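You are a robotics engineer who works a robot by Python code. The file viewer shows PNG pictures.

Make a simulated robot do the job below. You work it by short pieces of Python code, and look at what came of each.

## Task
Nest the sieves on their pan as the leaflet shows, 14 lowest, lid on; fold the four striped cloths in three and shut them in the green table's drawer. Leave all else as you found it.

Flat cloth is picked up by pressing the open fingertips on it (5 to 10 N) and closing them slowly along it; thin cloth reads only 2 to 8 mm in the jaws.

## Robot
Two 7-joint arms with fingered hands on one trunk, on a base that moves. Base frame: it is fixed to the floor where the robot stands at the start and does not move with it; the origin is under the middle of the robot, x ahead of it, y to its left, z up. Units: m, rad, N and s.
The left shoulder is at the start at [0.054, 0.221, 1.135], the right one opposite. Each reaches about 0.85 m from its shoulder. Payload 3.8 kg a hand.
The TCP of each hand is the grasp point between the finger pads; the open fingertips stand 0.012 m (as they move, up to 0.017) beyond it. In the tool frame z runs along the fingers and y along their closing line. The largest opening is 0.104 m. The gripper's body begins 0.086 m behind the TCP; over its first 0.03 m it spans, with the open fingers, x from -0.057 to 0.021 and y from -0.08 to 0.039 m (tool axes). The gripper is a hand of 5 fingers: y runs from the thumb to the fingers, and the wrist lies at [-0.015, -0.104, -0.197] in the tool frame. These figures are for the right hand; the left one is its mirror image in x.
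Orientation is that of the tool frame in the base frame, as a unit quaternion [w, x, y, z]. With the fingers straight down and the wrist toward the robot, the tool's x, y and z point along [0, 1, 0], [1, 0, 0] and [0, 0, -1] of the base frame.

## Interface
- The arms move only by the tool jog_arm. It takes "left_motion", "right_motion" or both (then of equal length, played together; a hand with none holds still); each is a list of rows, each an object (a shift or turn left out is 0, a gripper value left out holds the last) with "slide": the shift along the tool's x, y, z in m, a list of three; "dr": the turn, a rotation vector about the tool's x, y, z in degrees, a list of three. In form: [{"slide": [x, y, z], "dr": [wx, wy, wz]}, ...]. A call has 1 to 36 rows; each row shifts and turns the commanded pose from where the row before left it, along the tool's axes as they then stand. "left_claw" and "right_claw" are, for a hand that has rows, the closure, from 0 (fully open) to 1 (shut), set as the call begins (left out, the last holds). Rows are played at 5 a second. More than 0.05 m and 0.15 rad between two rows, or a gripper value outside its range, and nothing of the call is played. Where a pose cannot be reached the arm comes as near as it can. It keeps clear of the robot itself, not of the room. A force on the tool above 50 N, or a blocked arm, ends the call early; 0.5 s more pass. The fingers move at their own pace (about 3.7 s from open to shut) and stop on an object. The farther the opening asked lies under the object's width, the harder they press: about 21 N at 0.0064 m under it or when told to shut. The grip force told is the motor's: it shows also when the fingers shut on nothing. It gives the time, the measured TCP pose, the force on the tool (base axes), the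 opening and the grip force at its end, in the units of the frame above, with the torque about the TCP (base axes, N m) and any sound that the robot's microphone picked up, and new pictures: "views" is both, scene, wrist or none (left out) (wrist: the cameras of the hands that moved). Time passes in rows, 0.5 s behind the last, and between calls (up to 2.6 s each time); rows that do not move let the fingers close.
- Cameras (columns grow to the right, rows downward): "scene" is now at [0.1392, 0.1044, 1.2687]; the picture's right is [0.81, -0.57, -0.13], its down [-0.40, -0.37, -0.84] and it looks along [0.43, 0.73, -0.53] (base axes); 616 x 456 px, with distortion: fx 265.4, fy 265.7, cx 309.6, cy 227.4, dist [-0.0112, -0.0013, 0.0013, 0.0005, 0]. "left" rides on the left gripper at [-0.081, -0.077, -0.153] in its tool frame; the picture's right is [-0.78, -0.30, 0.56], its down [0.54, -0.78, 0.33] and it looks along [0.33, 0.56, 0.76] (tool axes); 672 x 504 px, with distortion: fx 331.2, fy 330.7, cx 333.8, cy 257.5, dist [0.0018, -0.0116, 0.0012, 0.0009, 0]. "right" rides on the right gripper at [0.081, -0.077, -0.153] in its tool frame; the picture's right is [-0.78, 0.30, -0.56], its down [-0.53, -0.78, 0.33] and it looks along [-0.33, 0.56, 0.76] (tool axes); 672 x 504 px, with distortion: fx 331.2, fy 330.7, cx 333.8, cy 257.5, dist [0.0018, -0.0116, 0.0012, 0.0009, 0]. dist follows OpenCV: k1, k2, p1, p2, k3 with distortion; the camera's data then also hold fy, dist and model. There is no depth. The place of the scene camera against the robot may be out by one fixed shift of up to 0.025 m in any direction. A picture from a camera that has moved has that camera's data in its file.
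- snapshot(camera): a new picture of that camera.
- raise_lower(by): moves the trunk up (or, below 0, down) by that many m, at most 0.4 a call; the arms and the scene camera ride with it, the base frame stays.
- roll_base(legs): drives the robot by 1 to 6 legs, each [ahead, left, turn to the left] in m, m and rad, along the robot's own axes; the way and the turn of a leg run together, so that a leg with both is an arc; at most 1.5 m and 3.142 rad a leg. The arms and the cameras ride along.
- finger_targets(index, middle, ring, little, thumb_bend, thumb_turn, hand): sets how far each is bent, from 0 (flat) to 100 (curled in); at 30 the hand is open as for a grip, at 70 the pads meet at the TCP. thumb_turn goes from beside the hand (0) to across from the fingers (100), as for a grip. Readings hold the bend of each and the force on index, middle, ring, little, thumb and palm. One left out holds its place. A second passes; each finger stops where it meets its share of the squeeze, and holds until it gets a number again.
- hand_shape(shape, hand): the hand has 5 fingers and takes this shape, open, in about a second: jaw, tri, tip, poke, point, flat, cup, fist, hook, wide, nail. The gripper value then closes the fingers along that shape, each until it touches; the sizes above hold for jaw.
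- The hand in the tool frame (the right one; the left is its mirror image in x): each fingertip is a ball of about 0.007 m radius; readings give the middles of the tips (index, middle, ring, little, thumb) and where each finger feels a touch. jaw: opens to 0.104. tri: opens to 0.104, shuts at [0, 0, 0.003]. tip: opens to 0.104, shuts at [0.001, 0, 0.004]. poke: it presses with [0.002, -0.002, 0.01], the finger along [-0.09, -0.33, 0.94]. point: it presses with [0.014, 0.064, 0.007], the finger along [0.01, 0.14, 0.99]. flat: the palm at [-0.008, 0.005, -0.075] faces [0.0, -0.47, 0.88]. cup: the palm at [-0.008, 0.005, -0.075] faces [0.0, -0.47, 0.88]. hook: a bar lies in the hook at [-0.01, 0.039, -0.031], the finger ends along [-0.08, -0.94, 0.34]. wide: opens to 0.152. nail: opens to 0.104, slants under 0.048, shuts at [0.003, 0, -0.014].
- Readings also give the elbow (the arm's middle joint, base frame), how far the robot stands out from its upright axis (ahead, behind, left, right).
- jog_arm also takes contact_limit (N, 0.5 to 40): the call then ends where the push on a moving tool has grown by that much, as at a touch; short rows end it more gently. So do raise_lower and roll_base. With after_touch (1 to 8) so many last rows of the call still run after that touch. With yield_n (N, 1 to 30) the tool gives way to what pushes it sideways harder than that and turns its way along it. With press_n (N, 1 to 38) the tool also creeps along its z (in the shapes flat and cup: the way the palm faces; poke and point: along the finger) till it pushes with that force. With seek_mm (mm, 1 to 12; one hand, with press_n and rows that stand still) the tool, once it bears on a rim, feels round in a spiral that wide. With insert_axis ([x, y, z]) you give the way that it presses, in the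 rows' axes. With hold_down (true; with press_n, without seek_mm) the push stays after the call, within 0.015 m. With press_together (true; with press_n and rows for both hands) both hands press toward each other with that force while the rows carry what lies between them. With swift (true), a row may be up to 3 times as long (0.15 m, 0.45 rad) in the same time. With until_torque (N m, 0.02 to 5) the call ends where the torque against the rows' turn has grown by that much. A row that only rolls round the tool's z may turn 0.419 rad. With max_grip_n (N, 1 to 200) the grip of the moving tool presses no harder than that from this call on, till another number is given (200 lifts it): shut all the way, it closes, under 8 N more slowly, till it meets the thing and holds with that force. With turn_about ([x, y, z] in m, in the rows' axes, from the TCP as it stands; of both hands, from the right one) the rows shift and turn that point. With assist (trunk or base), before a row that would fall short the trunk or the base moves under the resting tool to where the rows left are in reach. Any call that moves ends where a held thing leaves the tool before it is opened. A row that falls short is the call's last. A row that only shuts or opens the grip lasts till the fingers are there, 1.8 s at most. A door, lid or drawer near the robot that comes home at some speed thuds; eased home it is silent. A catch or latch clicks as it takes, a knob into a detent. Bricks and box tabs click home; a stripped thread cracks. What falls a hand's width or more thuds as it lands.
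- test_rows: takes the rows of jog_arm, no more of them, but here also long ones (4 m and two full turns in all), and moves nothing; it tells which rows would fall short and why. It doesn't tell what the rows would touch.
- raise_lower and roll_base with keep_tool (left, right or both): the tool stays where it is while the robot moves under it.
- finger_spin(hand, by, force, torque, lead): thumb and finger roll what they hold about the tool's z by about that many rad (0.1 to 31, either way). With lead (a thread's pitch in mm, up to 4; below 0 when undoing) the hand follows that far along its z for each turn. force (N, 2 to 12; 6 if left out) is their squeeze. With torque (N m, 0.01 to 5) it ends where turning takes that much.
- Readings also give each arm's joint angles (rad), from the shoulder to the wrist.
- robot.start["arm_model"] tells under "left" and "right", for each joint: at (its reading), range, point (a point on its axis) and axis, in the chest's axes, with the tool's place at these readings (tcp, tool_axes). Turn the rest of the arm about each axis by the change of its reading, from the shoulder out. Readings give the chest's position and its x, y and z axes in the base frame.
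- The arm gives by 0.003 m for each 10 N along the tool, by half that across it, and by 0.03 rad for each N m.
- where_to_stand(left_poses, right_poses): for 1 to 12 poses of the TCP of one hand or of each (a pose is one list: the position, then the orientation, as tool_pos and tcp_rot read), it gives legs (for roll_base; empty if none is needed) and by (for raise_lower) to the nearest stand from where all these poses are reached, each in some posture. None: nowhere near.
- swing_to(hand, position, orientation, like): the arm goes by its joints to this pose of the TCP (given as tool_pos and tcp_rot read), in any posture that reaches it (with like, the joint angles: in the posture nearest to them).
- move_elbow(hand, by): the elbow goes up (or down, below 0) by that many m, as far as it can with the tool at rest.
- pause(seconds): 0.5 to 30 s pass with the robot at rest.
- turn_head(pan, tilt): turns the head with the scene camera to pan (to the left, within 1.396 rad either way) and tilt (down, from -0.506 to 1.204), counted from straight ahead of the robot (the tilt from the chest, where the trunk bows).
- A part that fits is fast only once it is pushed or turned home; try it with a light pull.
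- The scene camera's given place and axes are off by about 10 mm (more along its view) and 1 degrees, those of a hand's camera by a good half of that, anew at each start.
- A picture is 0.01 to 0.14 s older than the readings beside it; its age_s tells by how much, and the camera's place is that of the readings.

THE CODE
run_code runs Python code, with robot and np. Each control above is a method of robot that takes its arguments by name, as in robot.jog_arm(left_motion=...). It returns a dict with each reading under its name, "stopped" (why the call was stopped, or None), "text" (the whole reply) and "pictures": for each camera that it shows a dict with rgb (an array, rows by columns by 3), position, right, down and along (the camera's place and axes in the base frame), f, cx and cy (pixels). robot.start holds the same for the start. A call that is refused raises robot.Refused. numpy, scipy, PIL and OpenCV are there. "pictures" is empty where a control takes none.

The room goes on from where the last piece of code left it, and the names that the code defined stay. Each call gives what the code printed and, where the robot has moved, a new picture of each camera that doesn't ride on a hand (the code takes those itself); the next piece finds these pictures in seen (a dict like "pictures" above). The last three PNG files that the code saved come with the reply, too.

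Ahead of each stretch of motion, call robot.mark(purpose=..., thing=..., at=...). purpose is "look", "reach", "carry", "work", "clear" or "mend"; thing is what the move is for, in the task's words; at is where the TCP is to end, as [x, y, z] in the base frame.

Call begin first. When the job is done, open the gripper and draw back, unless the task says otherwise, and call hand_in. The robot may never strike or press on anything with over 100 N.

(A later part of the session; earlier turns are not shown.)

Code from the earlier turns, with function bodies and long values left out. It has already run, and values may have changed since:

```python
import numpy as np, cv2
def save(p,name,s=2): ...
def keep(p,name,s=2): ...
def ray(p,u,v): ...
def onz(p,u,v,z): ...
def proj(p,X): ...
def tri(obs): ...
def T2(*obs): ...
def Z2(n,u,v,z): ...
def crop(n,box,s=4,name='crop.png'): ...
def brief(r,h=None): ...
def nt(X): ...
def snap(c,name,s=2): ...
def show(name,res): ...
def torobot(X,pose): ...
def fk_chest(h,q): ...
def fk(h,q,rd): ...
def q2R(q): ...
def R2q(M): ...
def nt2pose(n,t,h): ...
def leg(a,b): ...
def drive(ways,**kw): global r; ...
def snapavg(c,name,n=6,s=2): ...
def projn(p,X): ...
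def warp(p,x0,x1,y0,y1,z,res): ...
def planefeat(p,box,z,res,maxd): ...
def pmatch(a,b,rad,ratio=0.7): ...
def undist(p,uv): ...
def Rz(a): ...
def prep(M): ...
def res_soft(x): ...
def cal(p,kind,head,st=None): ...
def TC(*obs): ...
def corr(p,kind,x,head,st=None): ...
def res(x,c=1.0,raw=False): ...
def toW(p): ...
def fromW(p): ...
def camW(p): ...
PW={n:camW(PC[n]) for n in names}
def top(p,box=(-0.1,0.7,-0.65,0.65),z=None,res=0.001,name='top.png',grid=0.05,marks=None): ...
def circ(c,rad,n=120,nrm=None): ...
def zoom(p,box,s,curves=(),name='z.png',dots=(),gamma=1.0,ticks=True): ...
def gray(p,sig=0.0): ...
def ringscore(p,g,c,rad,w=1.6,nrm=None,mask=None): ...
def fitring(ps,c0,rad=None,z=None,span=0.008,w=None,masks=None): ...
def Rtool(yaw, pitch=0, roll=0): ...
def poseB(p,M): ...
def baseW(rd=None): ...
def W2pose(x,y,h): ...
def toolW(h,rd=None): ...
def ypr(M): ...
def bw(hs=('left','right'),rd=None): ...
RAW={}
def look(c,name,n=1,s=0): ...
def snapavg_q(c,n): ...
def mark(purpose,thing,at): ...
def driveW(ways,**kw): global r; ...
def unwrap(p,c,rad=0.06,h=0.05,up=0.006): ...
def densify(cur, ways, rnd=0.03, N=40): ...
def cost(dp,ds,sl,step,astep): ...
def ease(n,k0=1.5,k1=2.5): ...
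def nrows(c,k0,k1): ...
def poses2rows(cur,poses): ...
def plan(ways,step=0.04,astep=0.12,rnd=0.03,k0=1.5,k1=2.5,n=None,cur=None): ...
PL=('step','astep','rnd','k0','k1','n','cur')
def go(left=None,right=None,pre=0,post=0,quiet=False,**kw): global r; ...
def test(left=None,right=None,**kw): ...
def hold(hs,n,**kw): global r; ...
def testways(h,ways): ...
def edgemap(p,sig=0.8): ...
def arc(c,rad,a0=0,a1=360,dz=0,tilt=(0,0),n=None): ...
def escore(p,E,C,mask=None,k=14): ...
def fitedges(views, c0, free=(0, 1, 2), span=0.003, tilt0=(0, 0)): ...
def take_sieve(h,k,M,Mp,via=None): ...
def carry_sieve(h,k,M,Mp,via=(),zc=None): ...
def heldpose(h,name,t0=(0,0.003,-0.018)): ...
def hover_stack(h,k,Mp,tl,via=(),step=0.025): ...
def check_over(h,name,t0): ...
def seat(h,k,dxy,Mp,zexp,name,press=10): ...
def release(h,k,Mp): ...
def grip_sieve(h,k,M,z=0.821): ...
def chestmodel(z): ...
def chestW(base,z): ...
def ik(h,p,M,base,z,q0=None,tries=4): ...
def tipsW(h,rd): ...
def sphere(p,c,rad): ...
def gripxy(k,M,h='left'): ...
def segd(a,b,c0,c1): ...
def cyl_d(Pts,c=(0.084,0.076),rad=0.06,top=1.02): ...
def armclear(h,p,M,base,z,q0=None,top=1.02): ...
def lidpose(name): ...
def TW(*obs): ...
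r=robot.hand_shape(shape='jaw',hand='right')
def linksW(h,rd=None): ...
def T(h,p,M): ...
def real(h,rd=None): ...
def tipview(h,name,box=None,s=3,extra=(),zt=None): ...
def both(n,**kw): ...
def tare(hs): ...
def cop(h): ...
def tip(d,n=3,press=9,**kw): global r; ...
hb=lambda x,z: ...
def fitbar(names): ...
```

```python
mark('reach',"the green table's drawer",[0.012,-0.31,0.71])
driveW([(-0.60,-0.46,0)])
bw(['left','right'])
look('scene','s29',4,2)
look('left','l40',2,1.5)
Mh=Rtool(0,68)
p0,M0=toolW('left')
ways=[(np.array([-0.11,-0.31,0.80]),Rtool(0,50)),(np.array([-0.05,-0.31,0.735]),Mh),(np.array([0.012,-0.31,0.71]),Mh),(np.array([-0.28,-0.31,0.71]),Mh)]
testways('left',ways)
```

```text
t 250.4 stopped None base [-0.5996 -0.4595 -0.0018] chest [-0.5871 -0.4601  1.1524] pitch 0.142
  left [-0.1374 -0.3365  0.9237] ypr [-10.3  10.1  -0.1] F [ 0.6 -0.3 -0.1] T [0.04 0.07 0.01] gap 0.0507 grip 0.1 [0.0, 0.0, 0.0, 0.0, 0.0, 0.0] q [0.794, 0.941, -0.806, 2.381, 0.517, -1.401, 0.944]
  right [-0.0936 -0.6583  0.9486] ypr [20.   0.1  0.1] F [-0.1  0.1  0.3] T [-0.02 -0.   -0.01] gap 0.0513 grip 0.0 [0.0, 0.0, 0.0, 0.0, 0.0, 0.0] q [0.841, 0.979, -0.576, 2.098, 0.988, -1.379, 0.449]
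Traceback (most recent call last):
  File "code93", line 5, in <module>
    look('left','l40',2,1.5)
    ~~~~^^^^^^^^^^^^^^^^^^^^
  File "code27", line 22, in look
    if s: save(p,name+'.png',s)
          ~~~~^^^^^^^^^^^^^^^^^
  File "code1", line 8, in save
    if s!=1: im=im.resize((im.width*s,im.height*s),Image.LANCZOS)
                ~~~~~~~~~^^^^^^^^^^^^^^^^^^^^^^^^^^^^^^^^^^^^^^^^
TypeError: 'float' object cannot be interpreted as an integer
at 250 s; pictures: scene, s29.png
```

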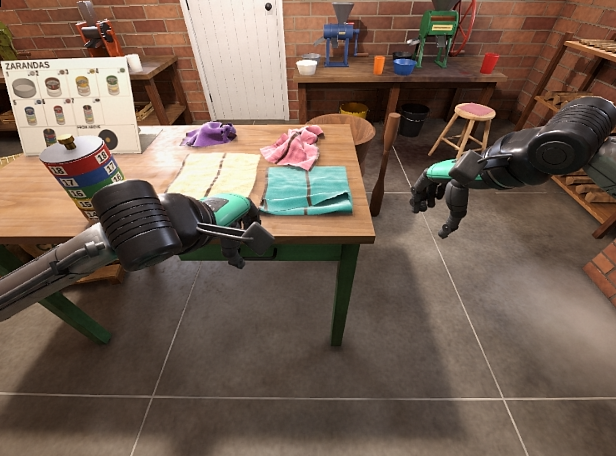

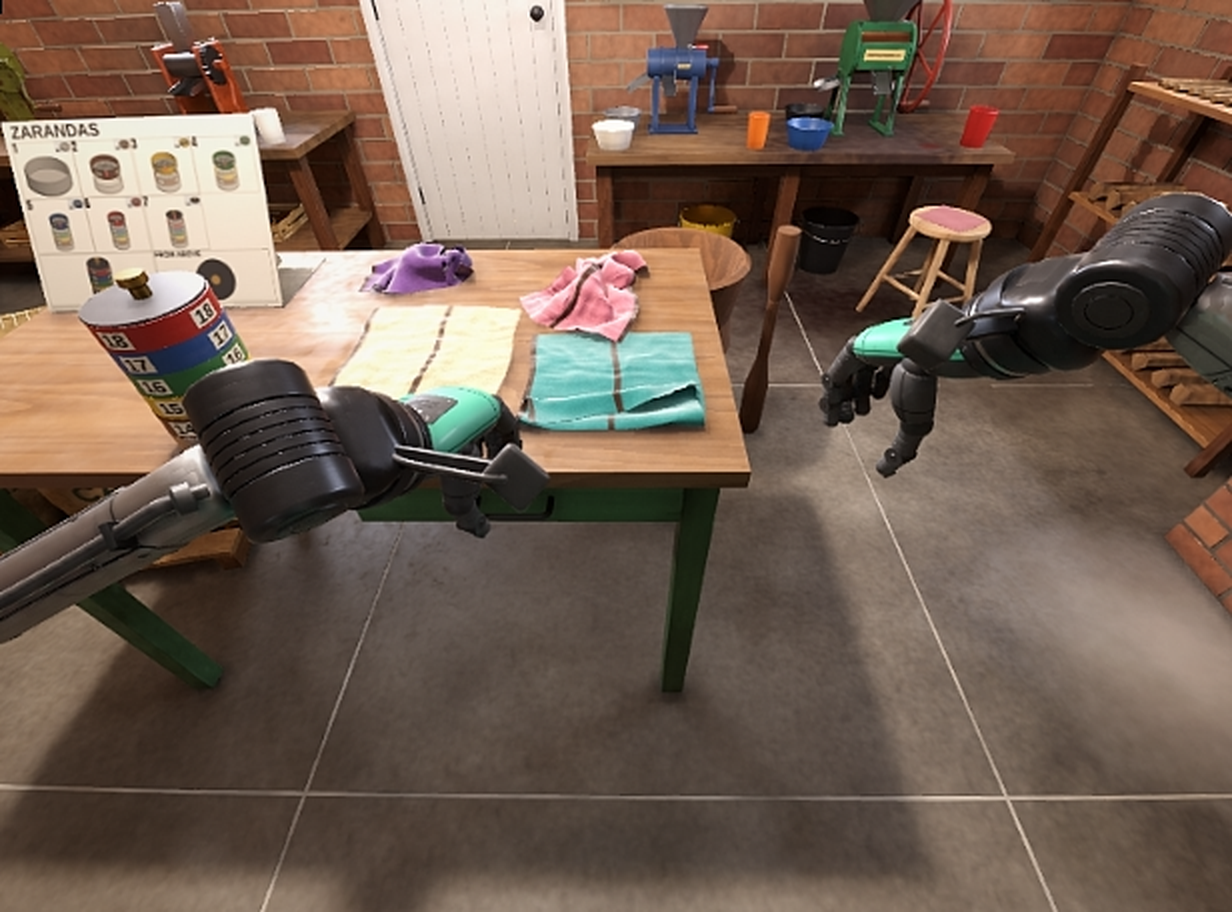

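```python
Mh=Rtool(0,68)
ways=[(np.array([-0.10,-0.315,0.79]),Rtool(0,52)),(np.array([-0.05,-0.31,0.722]),Mh),(np.array([0.012,-0.31,0.71]),Mh),(np.array([-0.28,-0.31,0.71]),Mh)]
testways('left',ways)
test(left=ways[:2])
p=PW['s29']
zoom(p,(170,230,370,280),6,[np.array([[0.006,y,0.708] for y in np.linspace(-0.345,-0.255,10)]),np.array([[0.0,y,0.802] for y in np.linspace(-0.6,0,30)])],name='z1.png',gamma=0.6)
save(RAW['l40'][0],'l40.png',1)
```

```text
left left hand would fall short: row 4 (row 4: the arm would meet the robot's body; short by 0.1 m and 0.0 rad; no clear posture reaches the last pose from here; it does with the base -0.1 m ahead and 0.0 to the left; it does with the tool turned by [0.087, 0.017, -0.244] rad about the base axes; with assist the robot looks for a place from which the rows are in reach)
left fingertips at the last pose, as now bent (base frame): [[1.107, 1.047, 0.74], [1.111, 1.03, 0.74], [1.119, 1.015, 0.742], [1.133, 1.004, 0.748], [1.133, 1.048, 0.678]]
11 rows: every row is in reach
left fingertips at the last pose, as now bent (base frame): [[0.885, 0.986, 0.752], [0.889, 0.969, 0.752], [0.897, 0.954, 0.755], [0.911, 0.943, 0.761], [0.912, 0.987, 0.69]]
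at 250 s; pictures: scene, z1.png, l40.png
```

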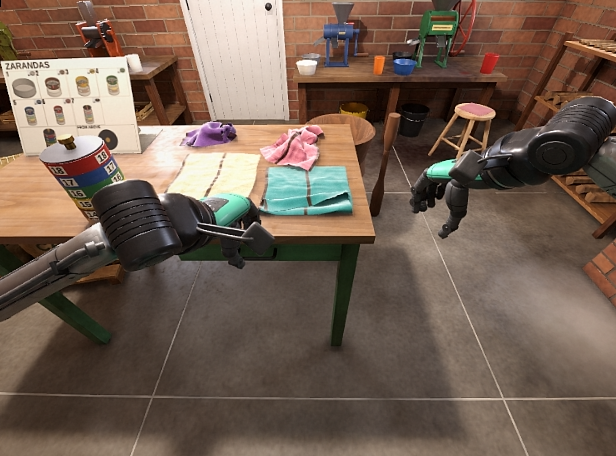

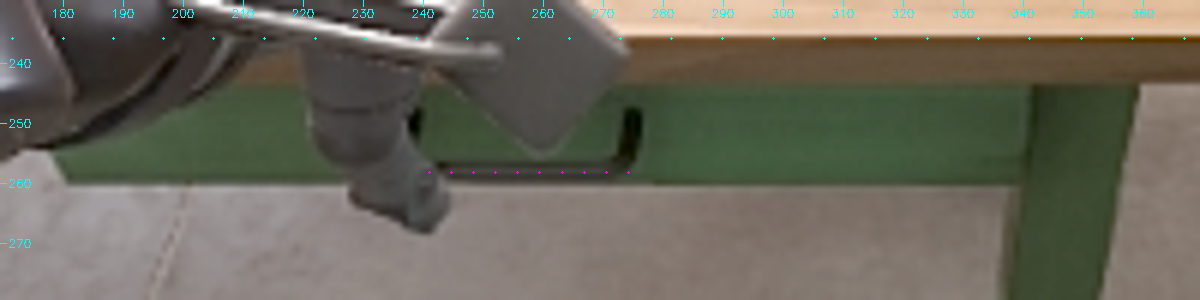

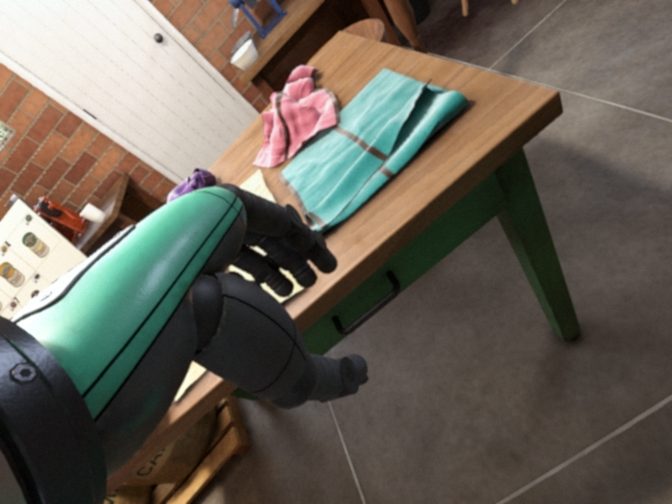

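```python
for yw in (-15,-20,-25):
  for pt in (62,68):
    Mh=Rtool(yw,pt)
    ways=[(np.array([-0.10,-0.31,0.79]),Rtool(yw,52)),(np.array([-0.05,-0.30,0.722]),Mh)]+[(np.array([x,-0.31,0.71]),Mh) for x in (0.012,-0.1,-0.2,-0.25,-0.29,-0.32)]
    rows=poses2rows(toolW('left'),ways); print(yw,pt,robot.test_rows(left_motion=rows)['text'][:200])
```

```text
-15 62 every row is in reach
left fingertips at the last pose, as now bent (base frame): [[1.143, 1.062, 0.738], [1.143, 1.045, 0.738], [1.147, 1.028, 0.741], [1.156, 1.014, 0.748], [1.176, 1.056, 0.679]]
-15 68 every row is in reach
left fingertips at the last pose, as now bent (base frame): [[1.146, 1.062, 0.74], [1.146, 1.045, 0.74], [1.15, 1.028, 0.742], [1.16, 1.014, 0.748], [1.172, 1.056, 0.678]]
-20 62 every row is in reach
left fingertips at the last pose, as now bent (base frame): [[1.144, 1.063, 0.738], [1.143, 1.046, 0.738], [1.144, 1.029, 0.741], [1.153, 1.015, 0.748], [1.176, 1.055, 0.679]]
-20 68 every row is in reach
left fingertips at the last pose, as now bent (base frame): [[1.147, 1.063, 0.74], [1.146, 1.046, 0.74], [1.148, 1.029, 0.742], [1.157, 1.014, 0.748], [1.172, 1.055, 0.678]]
-25 62 every row is in reach
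left fingertips at the last pose, as now bent (base frame): [[1.145, 1.065, 0.738], [1.142, 1.048, 0.738], [1.142, 1.031, 0.741], [1.149, 1.015, 0.748], [1.175, 1.054, 0.679]]
-25 68 every row is in reach
left fingertips at the last pose, as now bent (base frame): [[1.148, 1.064, 0.74], [1.145, 1.048, 0.74], [1.145, 1.03, 0.742], [1.153, 1.015, 0.748], [1.172, 1.054, 0.678]]
at 250 s; pictures: scene
```

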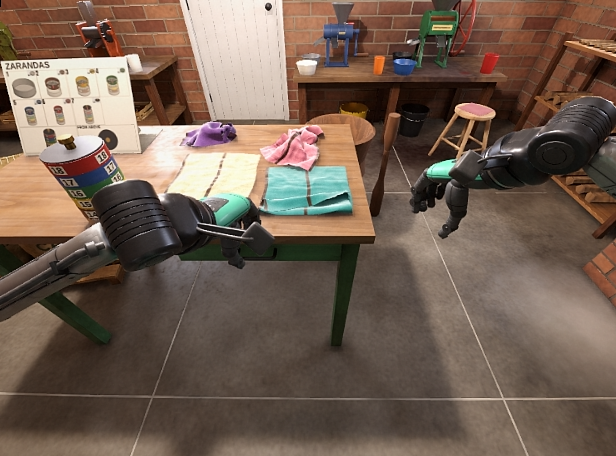

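```python
Mh=Rtool(-15,70)
mark('reach',"the green table's drawer",[0.012,-0.31,0.71])
go(left=[(np.array([-0.10,-0.31,0.79]),Rtool(-15,52)),(np.array([-0.04,-0.30,0.722]),Mh)],left_claw=0.6)
p=look('left','l41',2,0)
bar=np.array([[0.006,y,0.709] for y in np.linspace(-0.345,-0.255,10)])
zoom(p,(200,150,560,470),3,[bar],name='z1.png',gamma=0.55)
look('scene','s30',3,2)
```

```text
t 253.1 stopped None base [-0.5995 -0.4595 -0.0018] chest [-0.5876 -0.4603  1.1529] pitch 0.141
  left [-0.0401 -0.3003  0.7226] ypr [-14.6  70.   -0.5] F [ 0.5 -0.7  0.1] T [0.   0.04 0.08] gap 0.0411 grip 0.1 [0.1, 0.1, 0.1, 0.0, 0.0, 0.1] q [0.387, 0.579, -0.993, 1.206, -2.094, -0.97, 2.812]
  >> left joints allow a turn about the tool's z of: [4.538, -4.014]
at 253 s; pictures: scene, z1.png, s30.png
```

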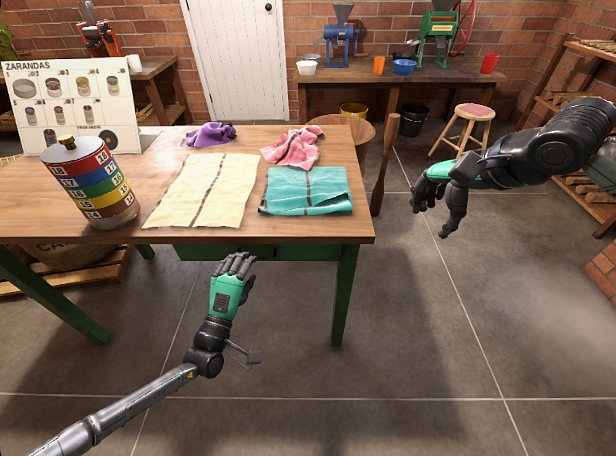

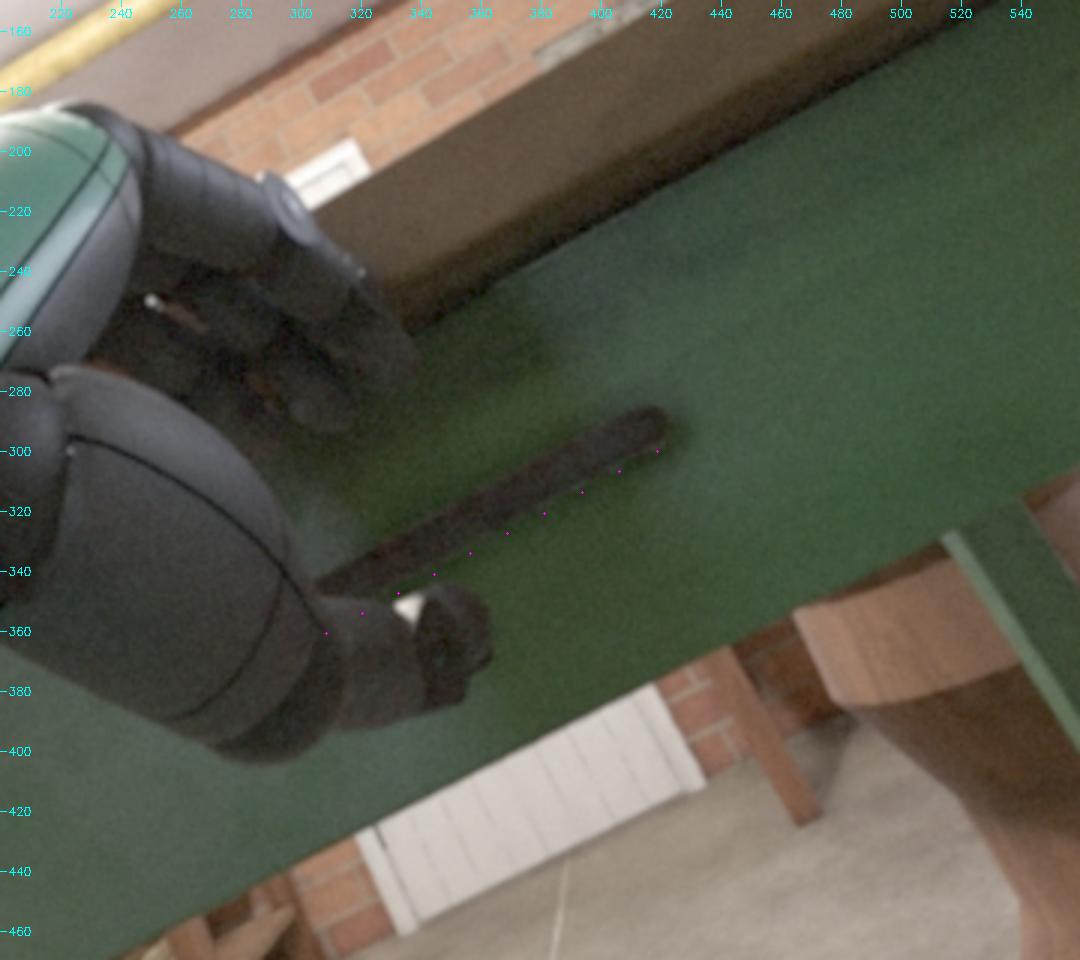

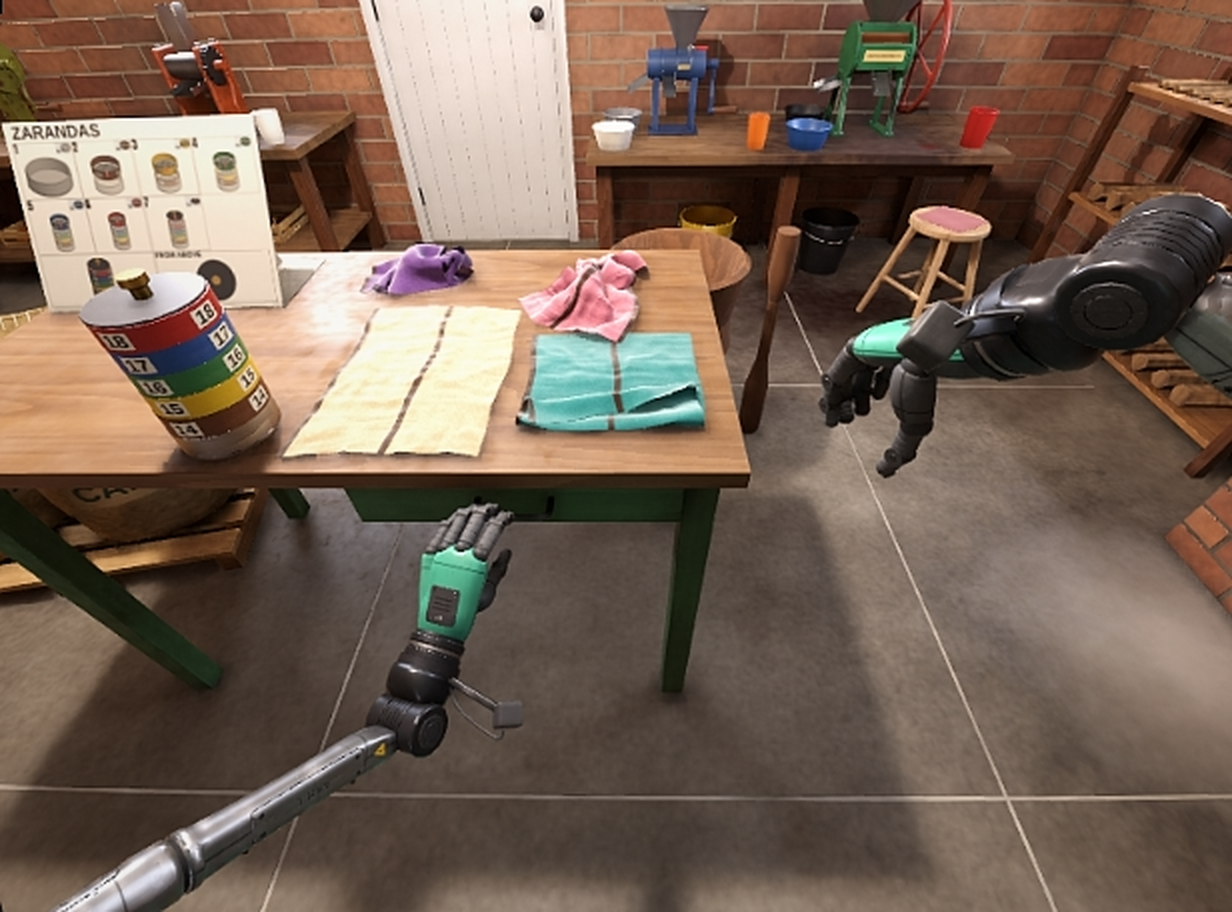

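```python
p=PW['l41']; pt,Mt=toolW('left')
def rayW(p,u,v):
    a=onz(p,u,v,0.0); c=np.array(p['position']); d=a-c; d/=np.linalg.norm(d)
    if d@np.array(p['along'])<0: d=-d
    return c,d
def onplane(p,u,v,p0,n):
    c,d=rayW(p,u,v); return c+d*((np.array(p0)-c)@n)/(d@n)
for uv in [(238,190),(260,198),(290,207),(303,216),(322,238),(338,266),(328,270)]:
    q=onplane(p,*uv,pt+Mt@[-0.0075,0,0],Mt[:,0]); print(uv,np.round(Mt.T@(q-pt),4))
for x in (0.0,0.006,0.012):
    print(x,[np.round(onplane(p,*uv,[x,0,0],np.array([1.,0,0])),4) for uv in [(415,291),(330,338)]],'table lower edge',np.round(onplane(p,400,205,[x,0,0],np.array([1.,0,0])),4))
zoom(PW['l40'],(310,250,430,350),8,[bar,bar+[0,0,0.006]],name='z1.png',gamma=0.55)
```

```text
(238, 190) [-0.0075  0.0425 -0.0782]
(260, 198) [-0.0075  0.0479 -0.0626]
(290, 207) [-0.0075  0.0593 -0.0352]
(303, 216) [-0.0075  0.0594 -0.0228]
(322, 238) [-0.0075  0.0487 -0.0073]
(338, 266) [-0.0075  0.029   0.0009]
(328, 270) [-0.0075  0.0196 -0.0147]
0.0 [array([ 0.    , -0.3456,  0.7151]), array([ 0.    , -0.278 ,  0.7152])] table lower edge [ 0.     -0.3685  0.7741]
0.006 [array([ 0.006 , -0.346 ,  0.7155]), array([ 0.006 , -0.2767,  0.7156])] table lower edge [ 0.006  -0.3695  0.776 ]
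0.012 [array([ 0.012 , -0.3464,  0.716 ]), array([ 0.012 , -0.2753,  0.716 ])] table lower edge [ 0.012  -0.3705  0.778 ]
at 253 s; pictures: z1.png
```

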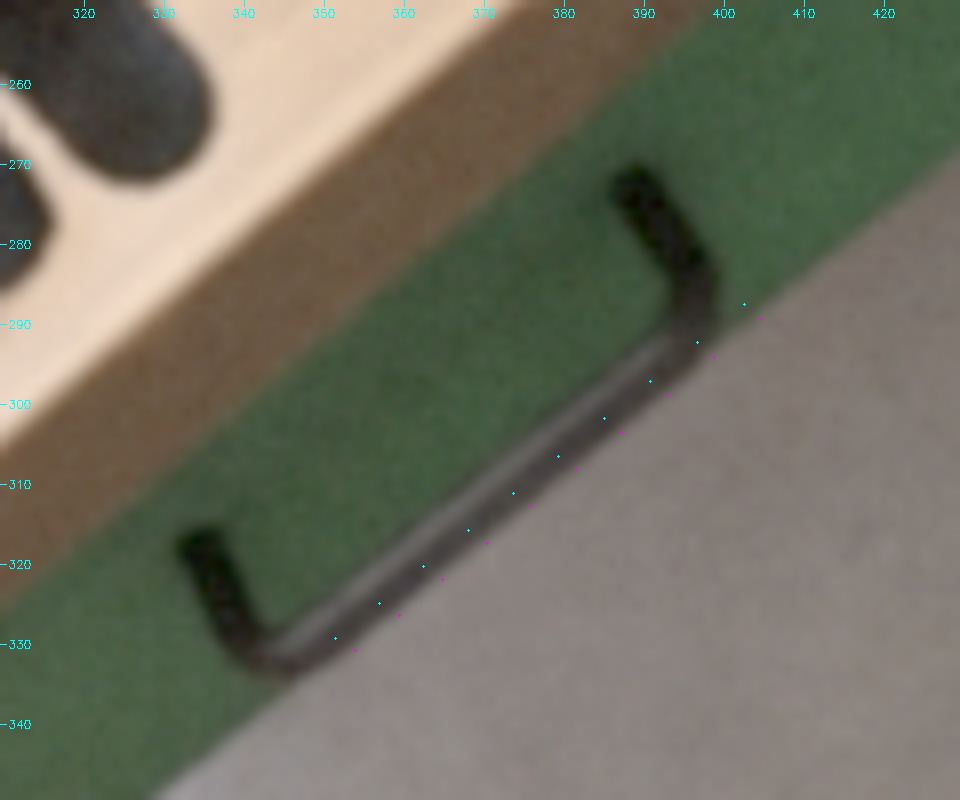

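```python
Mh=Rtool(-15,73)
go(left=[(np.array([-0.012,-0.306,0.717]),Mh),(np.array([0.011,-0.310,0.713]),Mh)],left_claw=0.7,contact_limit=8,step=0.015,rnd=0.01,k0=1,k1=1.5)
if r['stopped'] is None:
    hold('left',4,left_claw=1)
    print(r['left_fingertips'])
p=look('left','l42',2,0)
zoom(p,(200,150,560,470),3,[bar],name='z1.png',gamma=0.55)
```

```text
t 256.0 stopped stopped in row 5 (left hand): the force on the tool changed by as much as was asked; the commanded pose now lies on the row's line, as far along as the tool got base [-0.5994 -0.4595 -0.0018] chest [-0.5877 -0.4603  1.1529] pitch 0.141
  left [ 0.0041 -0.3088  0.7124] ypr [-15.9  73.3   1.1] F [-2.4 -1.1 -3.1] T [-0.05 -0.19  0.15] gap 0.0326 grip 0.0 [0.0, 4.2, 0.0, 0.0, 0.0, 0.0] q [0.548, 0.401, -1.054, 0.852, -2.168, -1.072, 2.955]
  >> left_touch: [-, [0.0118, 0.0524, -0.025], -, -, -]
  >> left joints allow a turn about the tool's z of: [4.538, -0.349]
  >> stopped in row 5 (left hand): the force on the tool changed by as much as was asked; the commanded pose now lies on the row's line, as far along as the tool got
at 256 s; pictures: scene, z1.png
```

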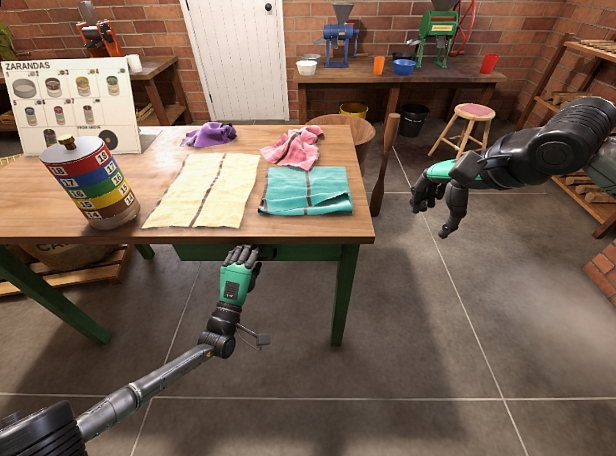

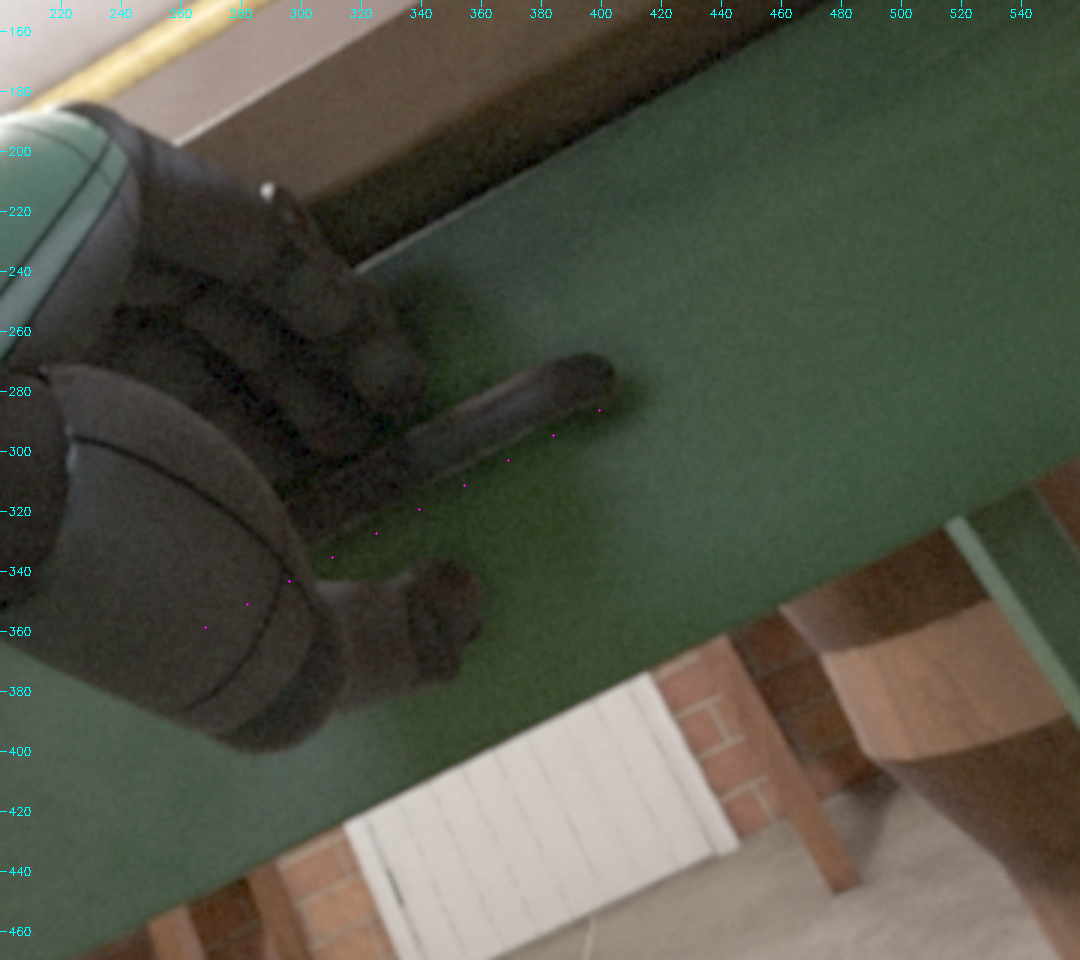

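```python
go(left=[(np.array([0.0105,-0.310,0.7105]),Rtool(-15,75))],left_claw=1,n=3,pre=1,post=3,contact_limit=20)
print(r['left_fingertips'], r.get('left_touch'))
p=look('left','l42',2,0)
zoom(p,(200,150,560,470),3,[bar],name='z1.png',gamma=0.55)
```

```text
t 259.2 stopped None base [-0.5995 -0.4595 -0.0018] chest [-0.5872 -0.46    1.1529] pitch 0.141
  left [ 0.0133 -0.3094  0.7111] ypr [-15.4  74.8   0.1] F [ 2.4  0.8 -0.1] T [-0.03  0.01  0.09] gap 0.0 grip 20.7 [10.4, 0.1, 0.0, 1.0, 15.8, 0.1] q [0.595, 0.342, -1.075, 0.721, -2.194, -1.129, 3.021]
  >> left_mean force: [-2.22, -1.1, -0.18]
  >> left_touch: [[-0.0071, 0.0018, -0.004], -, -, [0.0453, 0.001, -0.0222], [-0.0012, -0.004, -0.0045]]
  >> right_mean force: [0.24, -0.01, -0.07]
  >> left joints allow a turn about the tool's z of: [4.363, 0.0]
[[-0.0074, 0.0031, 0.0024], [0.0098, -0.0024, 0.0025], [0.0272, -0.0005, -0.0002], [0.0416, 0.0022, -0.0119], [-0.0008, -0.0044, 0.0007]] [[-0.0071, 0.0018, -0.004], None, None, [0.0453, 0.001, -0.0222], [-0.0012, -0.004, -0.0045]]
at 259 s; pictures: scene, z1.png
```

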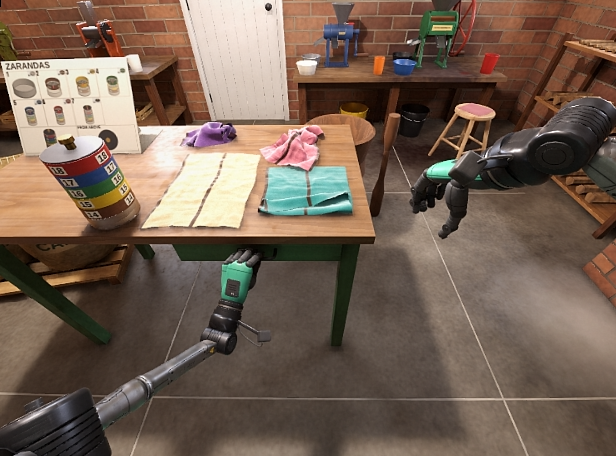

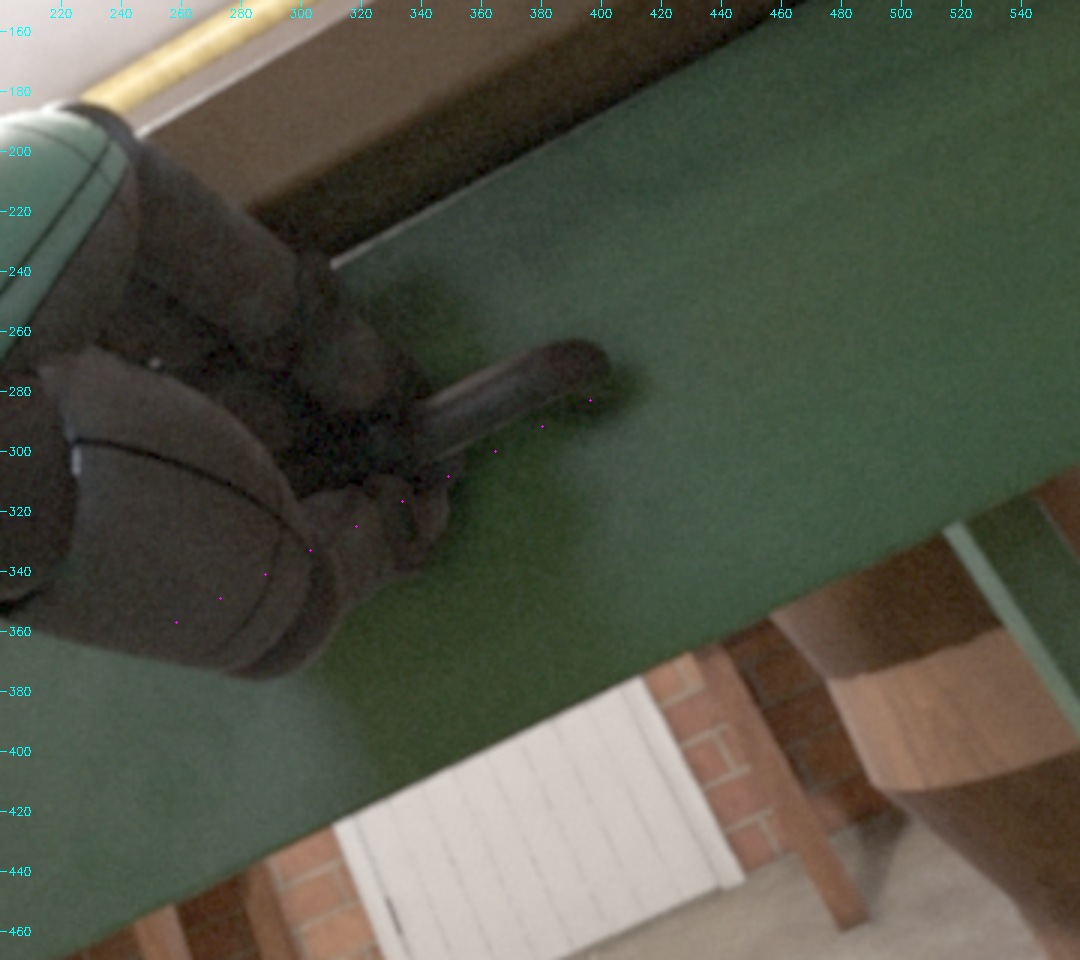

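```python
mark('work',"the green table's drawer",[-0.28,-0.31,0.711])
p0,M0=toolW('left')
o=test(left=[(p0+[-0.29,0,0],M0)],step=0.02)
go(left=[(p0+[-0.20,0,0],M0)],step=0.02,k0=3,k1=3,yield_n=8)
print(r['text'][:300])
look('scene','s31',3,2)
```

```text
17 rows: every row is in reach
left fingertips at the last pose, as now bent (base frame): [[1.117, 1.053, 0.715], [1.119, 1.035, 0.71], [1.121, 1.017, 0.713], [1.132, 1.003, 0.718], [1.121, 1.046, 0.708]]
t 262.2 stopped None base [-0.5995 -0.4595 -0.0018] chest [-0.5859 -0.4597  1.1529] pitch 0.143
  left [-0.1793 -0.3089  0.7105] ypr [-14.1  74.9  -0.8] F [15.1  0.8 -0.5] T [-0.01 -0.02  0.05] gap 0.0 grip 21.0 [12.9, 0.1, 0.1, 1.8, 19.4, 0.0] q [0.131, 0.686, -1.073, 1.407, -2.124, -1.271, 2.677]
  >> left_touch: [[-0.0075, 0.0031, -0.0045], -, -, [0.0451, 0.0013, -0.02], [0.0, -0.004, -0.0056]]
  >> left joints allow a turn about the tool's z of: [2.793, -0.349]
time_s: 262.2
left_tool_pos: [1.0263, 1.0177, 0.7105]
left_tcp_rot: [0.431, 0.565, -0.558, -0.429]
left_ft_force: [-14.3, -4.8, -0.5]
left_torque: [0.01, 0.02, 0.05]
left_finger_gap: 0.0
left_finger_force: 21.0
left_shape: jaw
left_bend: [71.0, 73.0, 72.0, 72.0, 69.0, 100.0]
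left_finger forces: [12.
at 262 s; pictures: scene, s31.png
```

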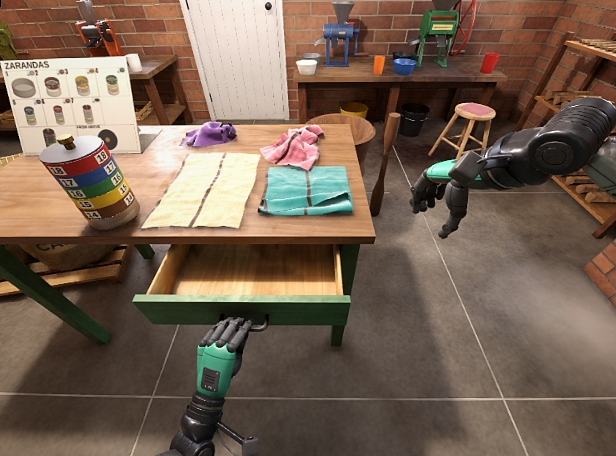

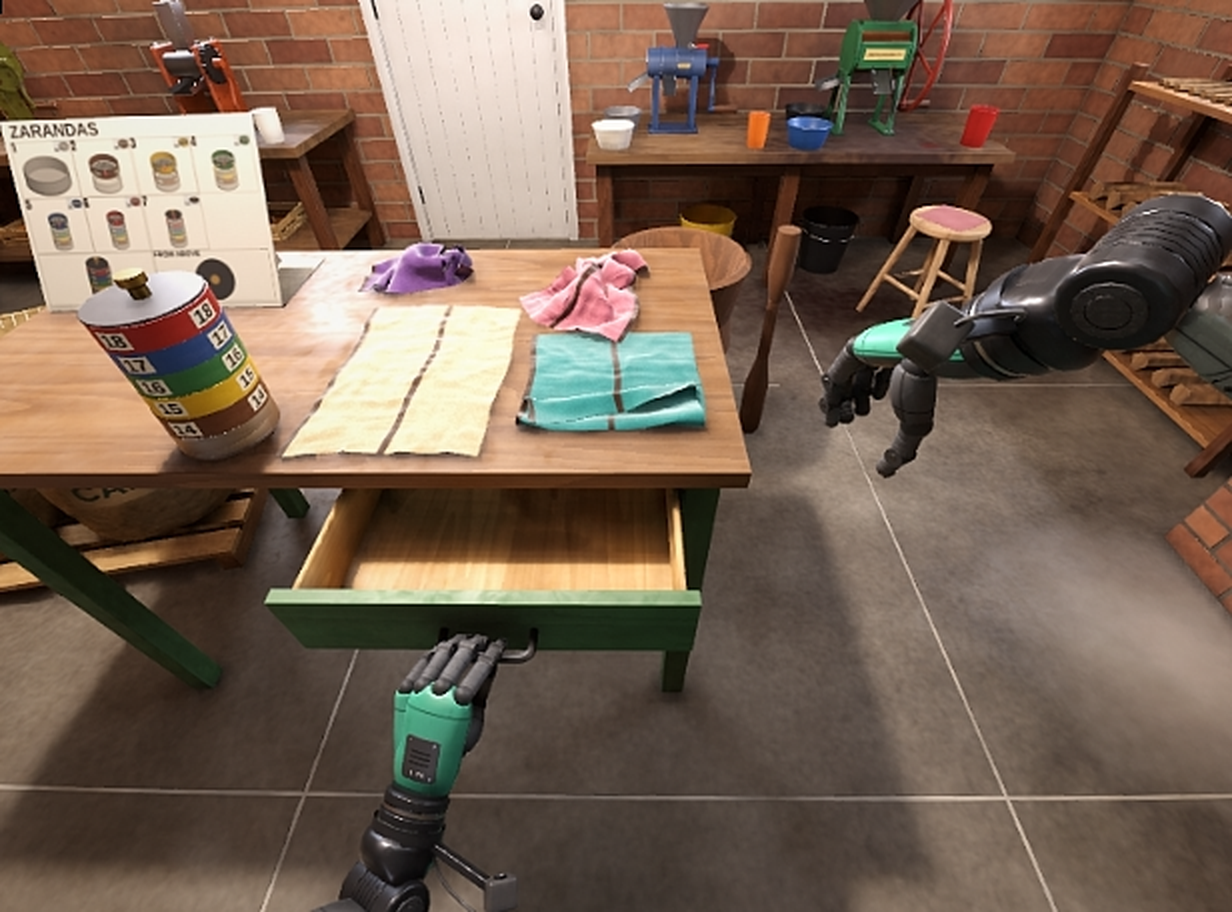

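```python
p0,M0=toolW('left')
go(left=[(p0+[-0.105,0,0],Rtool(-15,75))],step=0.015,k0=1,k1=1,contact_limit=12)
p=look('scene','s32',3,2)
top(p,box=(-0.35,0.35,-0.65,0.05),z=0.765,res=0.0007,name='top.png')
```

```text
t 266.8 stopped None base [-0.5995 -0.4595 -0.0018] chest [-0.586  -0.4598  1.1529] pitch 0.143
  left [-0.2848 -0.3085  0.7106] ypr [-14.5  74.7  -0.7] F [15.  -0.9 -3.9] T [-0.04 -0.05  0.13] gap 0.0 grip 20.7 [12.2, 0.1, 0.1, 1.3, 21.4, 0.0] q [-0.058, 0.771, -1.133, 1.531, -2.176, -1.438, 2.587]
  >> left_touch: [[-0.0084, 0.003, -0.0044], -, -, [0.0454, 0.0004, -0.0203], [-0.0011, -0.0045, -0.0054]]
  >> left joints allow a turn about the tool's z of: [1.92, 0.0]
at 267 s; pictures: scene, s32.png, top.png
```

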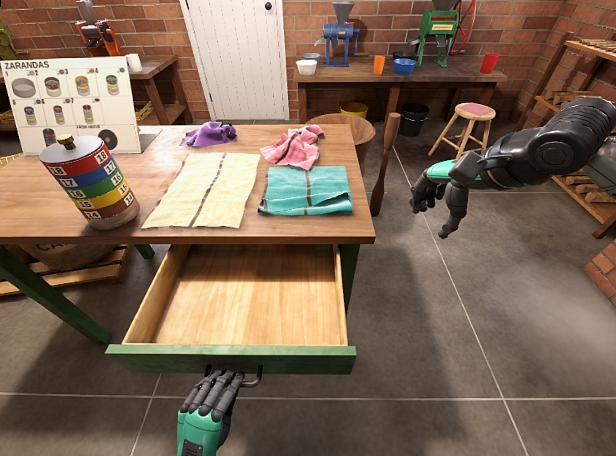

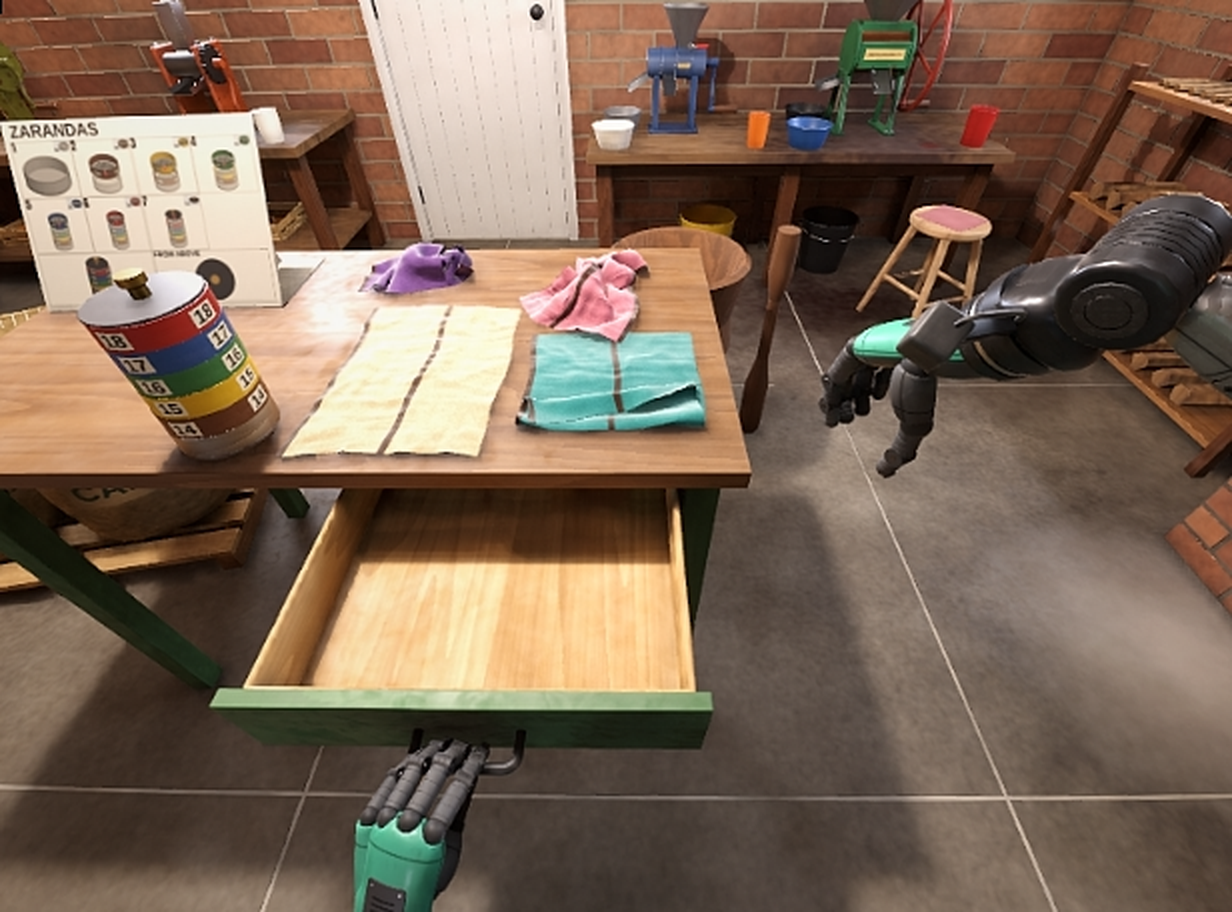

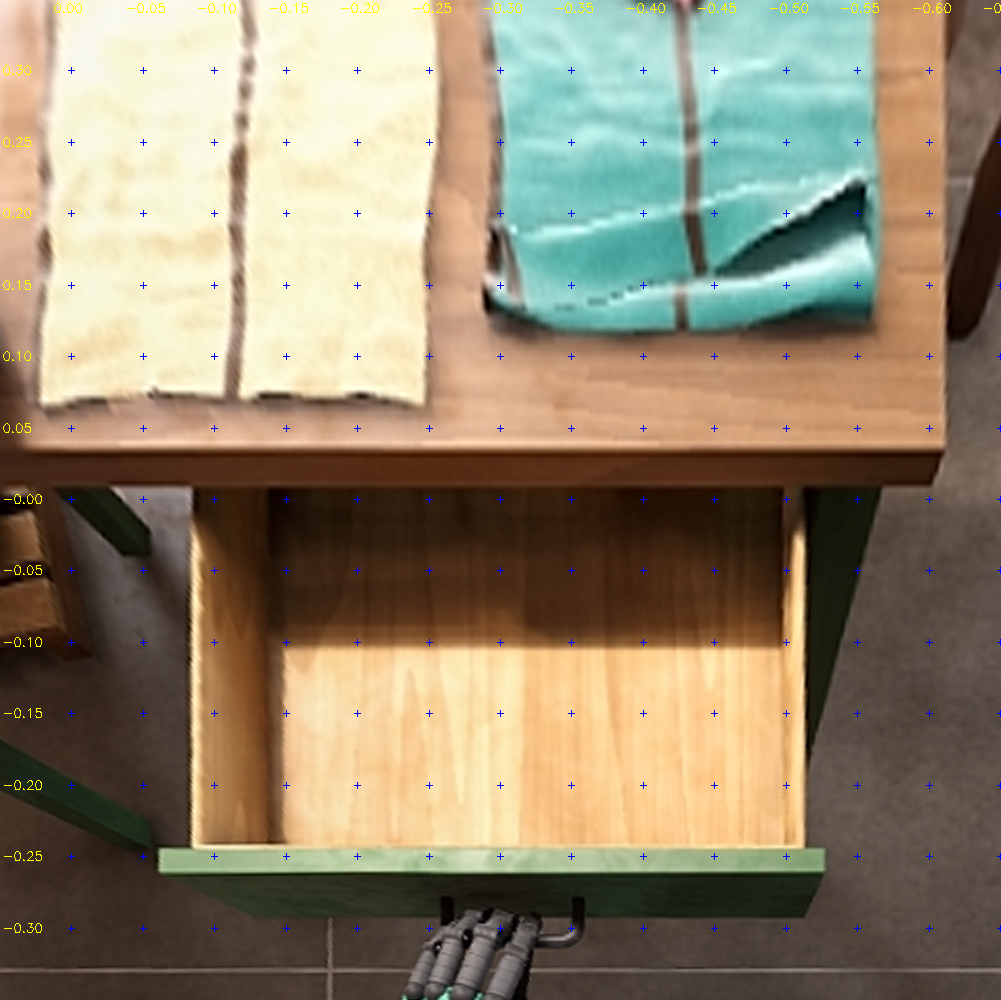

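```python
p=PW['s32']; print(p['position'])
for z in (0.93,1.0,1.05,1.1,1.153,1.2): print(z,np.round(chestmodel(z),3))
# floor height from left wall foot
for zt in (0.75,0.757,0.765):
    a=onz(p,133,329,zt); print('left wall inner top',np.round(a,3))
for zf in (0.66,0.67,0.68,0.69):
    print(zf,np.round(onz(p,156.5,337,zf),3),np.round(onz(p,186,258,zf),3),np.round(onz(p,340,337,zf),3))
for bx in (-0.49,-0.51,-0.53,-0.55):
  for z in (1.153,1.08):
    b=(bx,-0.42,0)
    print(bx,z,ik('left',[0.19,-0.33,0.812],Rtool(-20),b,z)[:2],ik('right',[0.19,-0.527,0.812],Rtool(20),b,z)[:2])
zoom(p,(100,230,380,380),4,[],name='z1.png')
```

```text
[-0.4396 -0.448   1.2703]
0.93 [0.1  0.45]
1.0 [0.068 0.342]
1.05 [0.047 0.268]
1.1 [0.03  0.206]
1.153 [0.011 0.141]
1.2 [0.001 0.108]
left wall inner top [-0.209 -0.083  0.75 ]
left wall inner top [-0.212 -0.088  0.757]
left wall inner top [-0.215 -0.094  0.765]
0.66 [-0.187 -0.085  0.66 ] [ 0.046 -0.075  0.66 ] [-0.185 -0.511  0.66 ]
0.67 [-0.191 -0.091  0.67 ] [ 0.038 -0.082  0.67 ] [-0.189 -0.51   0.67 ]
0.68 [-0.196 -0.097  0.68 ] [ 0.03  -0.088  0.68 ] [-0.193 -0.509  0.68 ]
0.69 [-0.2   -0.103  0.69 ] [ 0.022 -0.094  0.69 ] [-0.197 -0.508  0.69 ]
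-0.49 1.153 (0.0, array([ 0.98,  0.19, -0.6 ,  1.1 ,  0.51, -1.11,  0.08])) (0.0, array([ 0.99,  0.25, -0.64,  1.11,  0.58, -1.1 ,  0.09]))
-0.49 1.08 (0.0, array([ 1.09,  0.25, -0.57,  1.35,  0.53, -1.34,  0.16])) (0.0, array([ 1.07,  0.28, -0.54,  1.36,  0.55, -1.34,  0.13]))
-0.51 1.153 (0.0, array([ 1.05,  0.14, -0.59,  0.95,  0.53, -1.06,  0.03])) (0.0, array([ 1.07,  0.21, -0.65,  0.96,  0.6 , -1.05,  0.04]))
-0.51 1.08 (0.0, array([ 1.14,  0.21, -0.57,  1.23,  0.53, -1.3 ,  0.12])) (0.0, array([ 1.13,  0.24, -0.55,  1.24,  0.55, -1.3 ,  0.09]))
-0.53 1.153 (0.0, array([ 1.17,  0.11, -0.67,  0.75,  0.62, -0.98, -0.  ])) (0.0, array([ 1.13,  0.11, -0.55,  0.78,  0.55, -1.01, -0.07]))
-0.53 1.08 (0.0, array([ 1.21,  0.17, -0.57,  1.09,  0.54, -1.25,  0.07])) (0.0, array([ 1.2 ,  0.21, -0.56,  1.11,  0.57, -1.25,  0.05]))
-0.55 1.153 (0.0, array([ 1.31,  0.03, -0.77,  0.45,  0.77, -0.86, -0.1 ])) (0.0, array([ 1.25,  0.01, -0.47,  0.49,  0.53, -0.92, -0.18]))
-0.55 1.08 (0.0, array([ 1.27,  0.12, -0.54,  0.93,  0.53, -1.2 ,  0.01])) (0.0, array([ 1.27,  0.16, -0.55,  0.95,  0.57, -1.2 , -0.  ]))
at 267 s; pictures: z1.png
```

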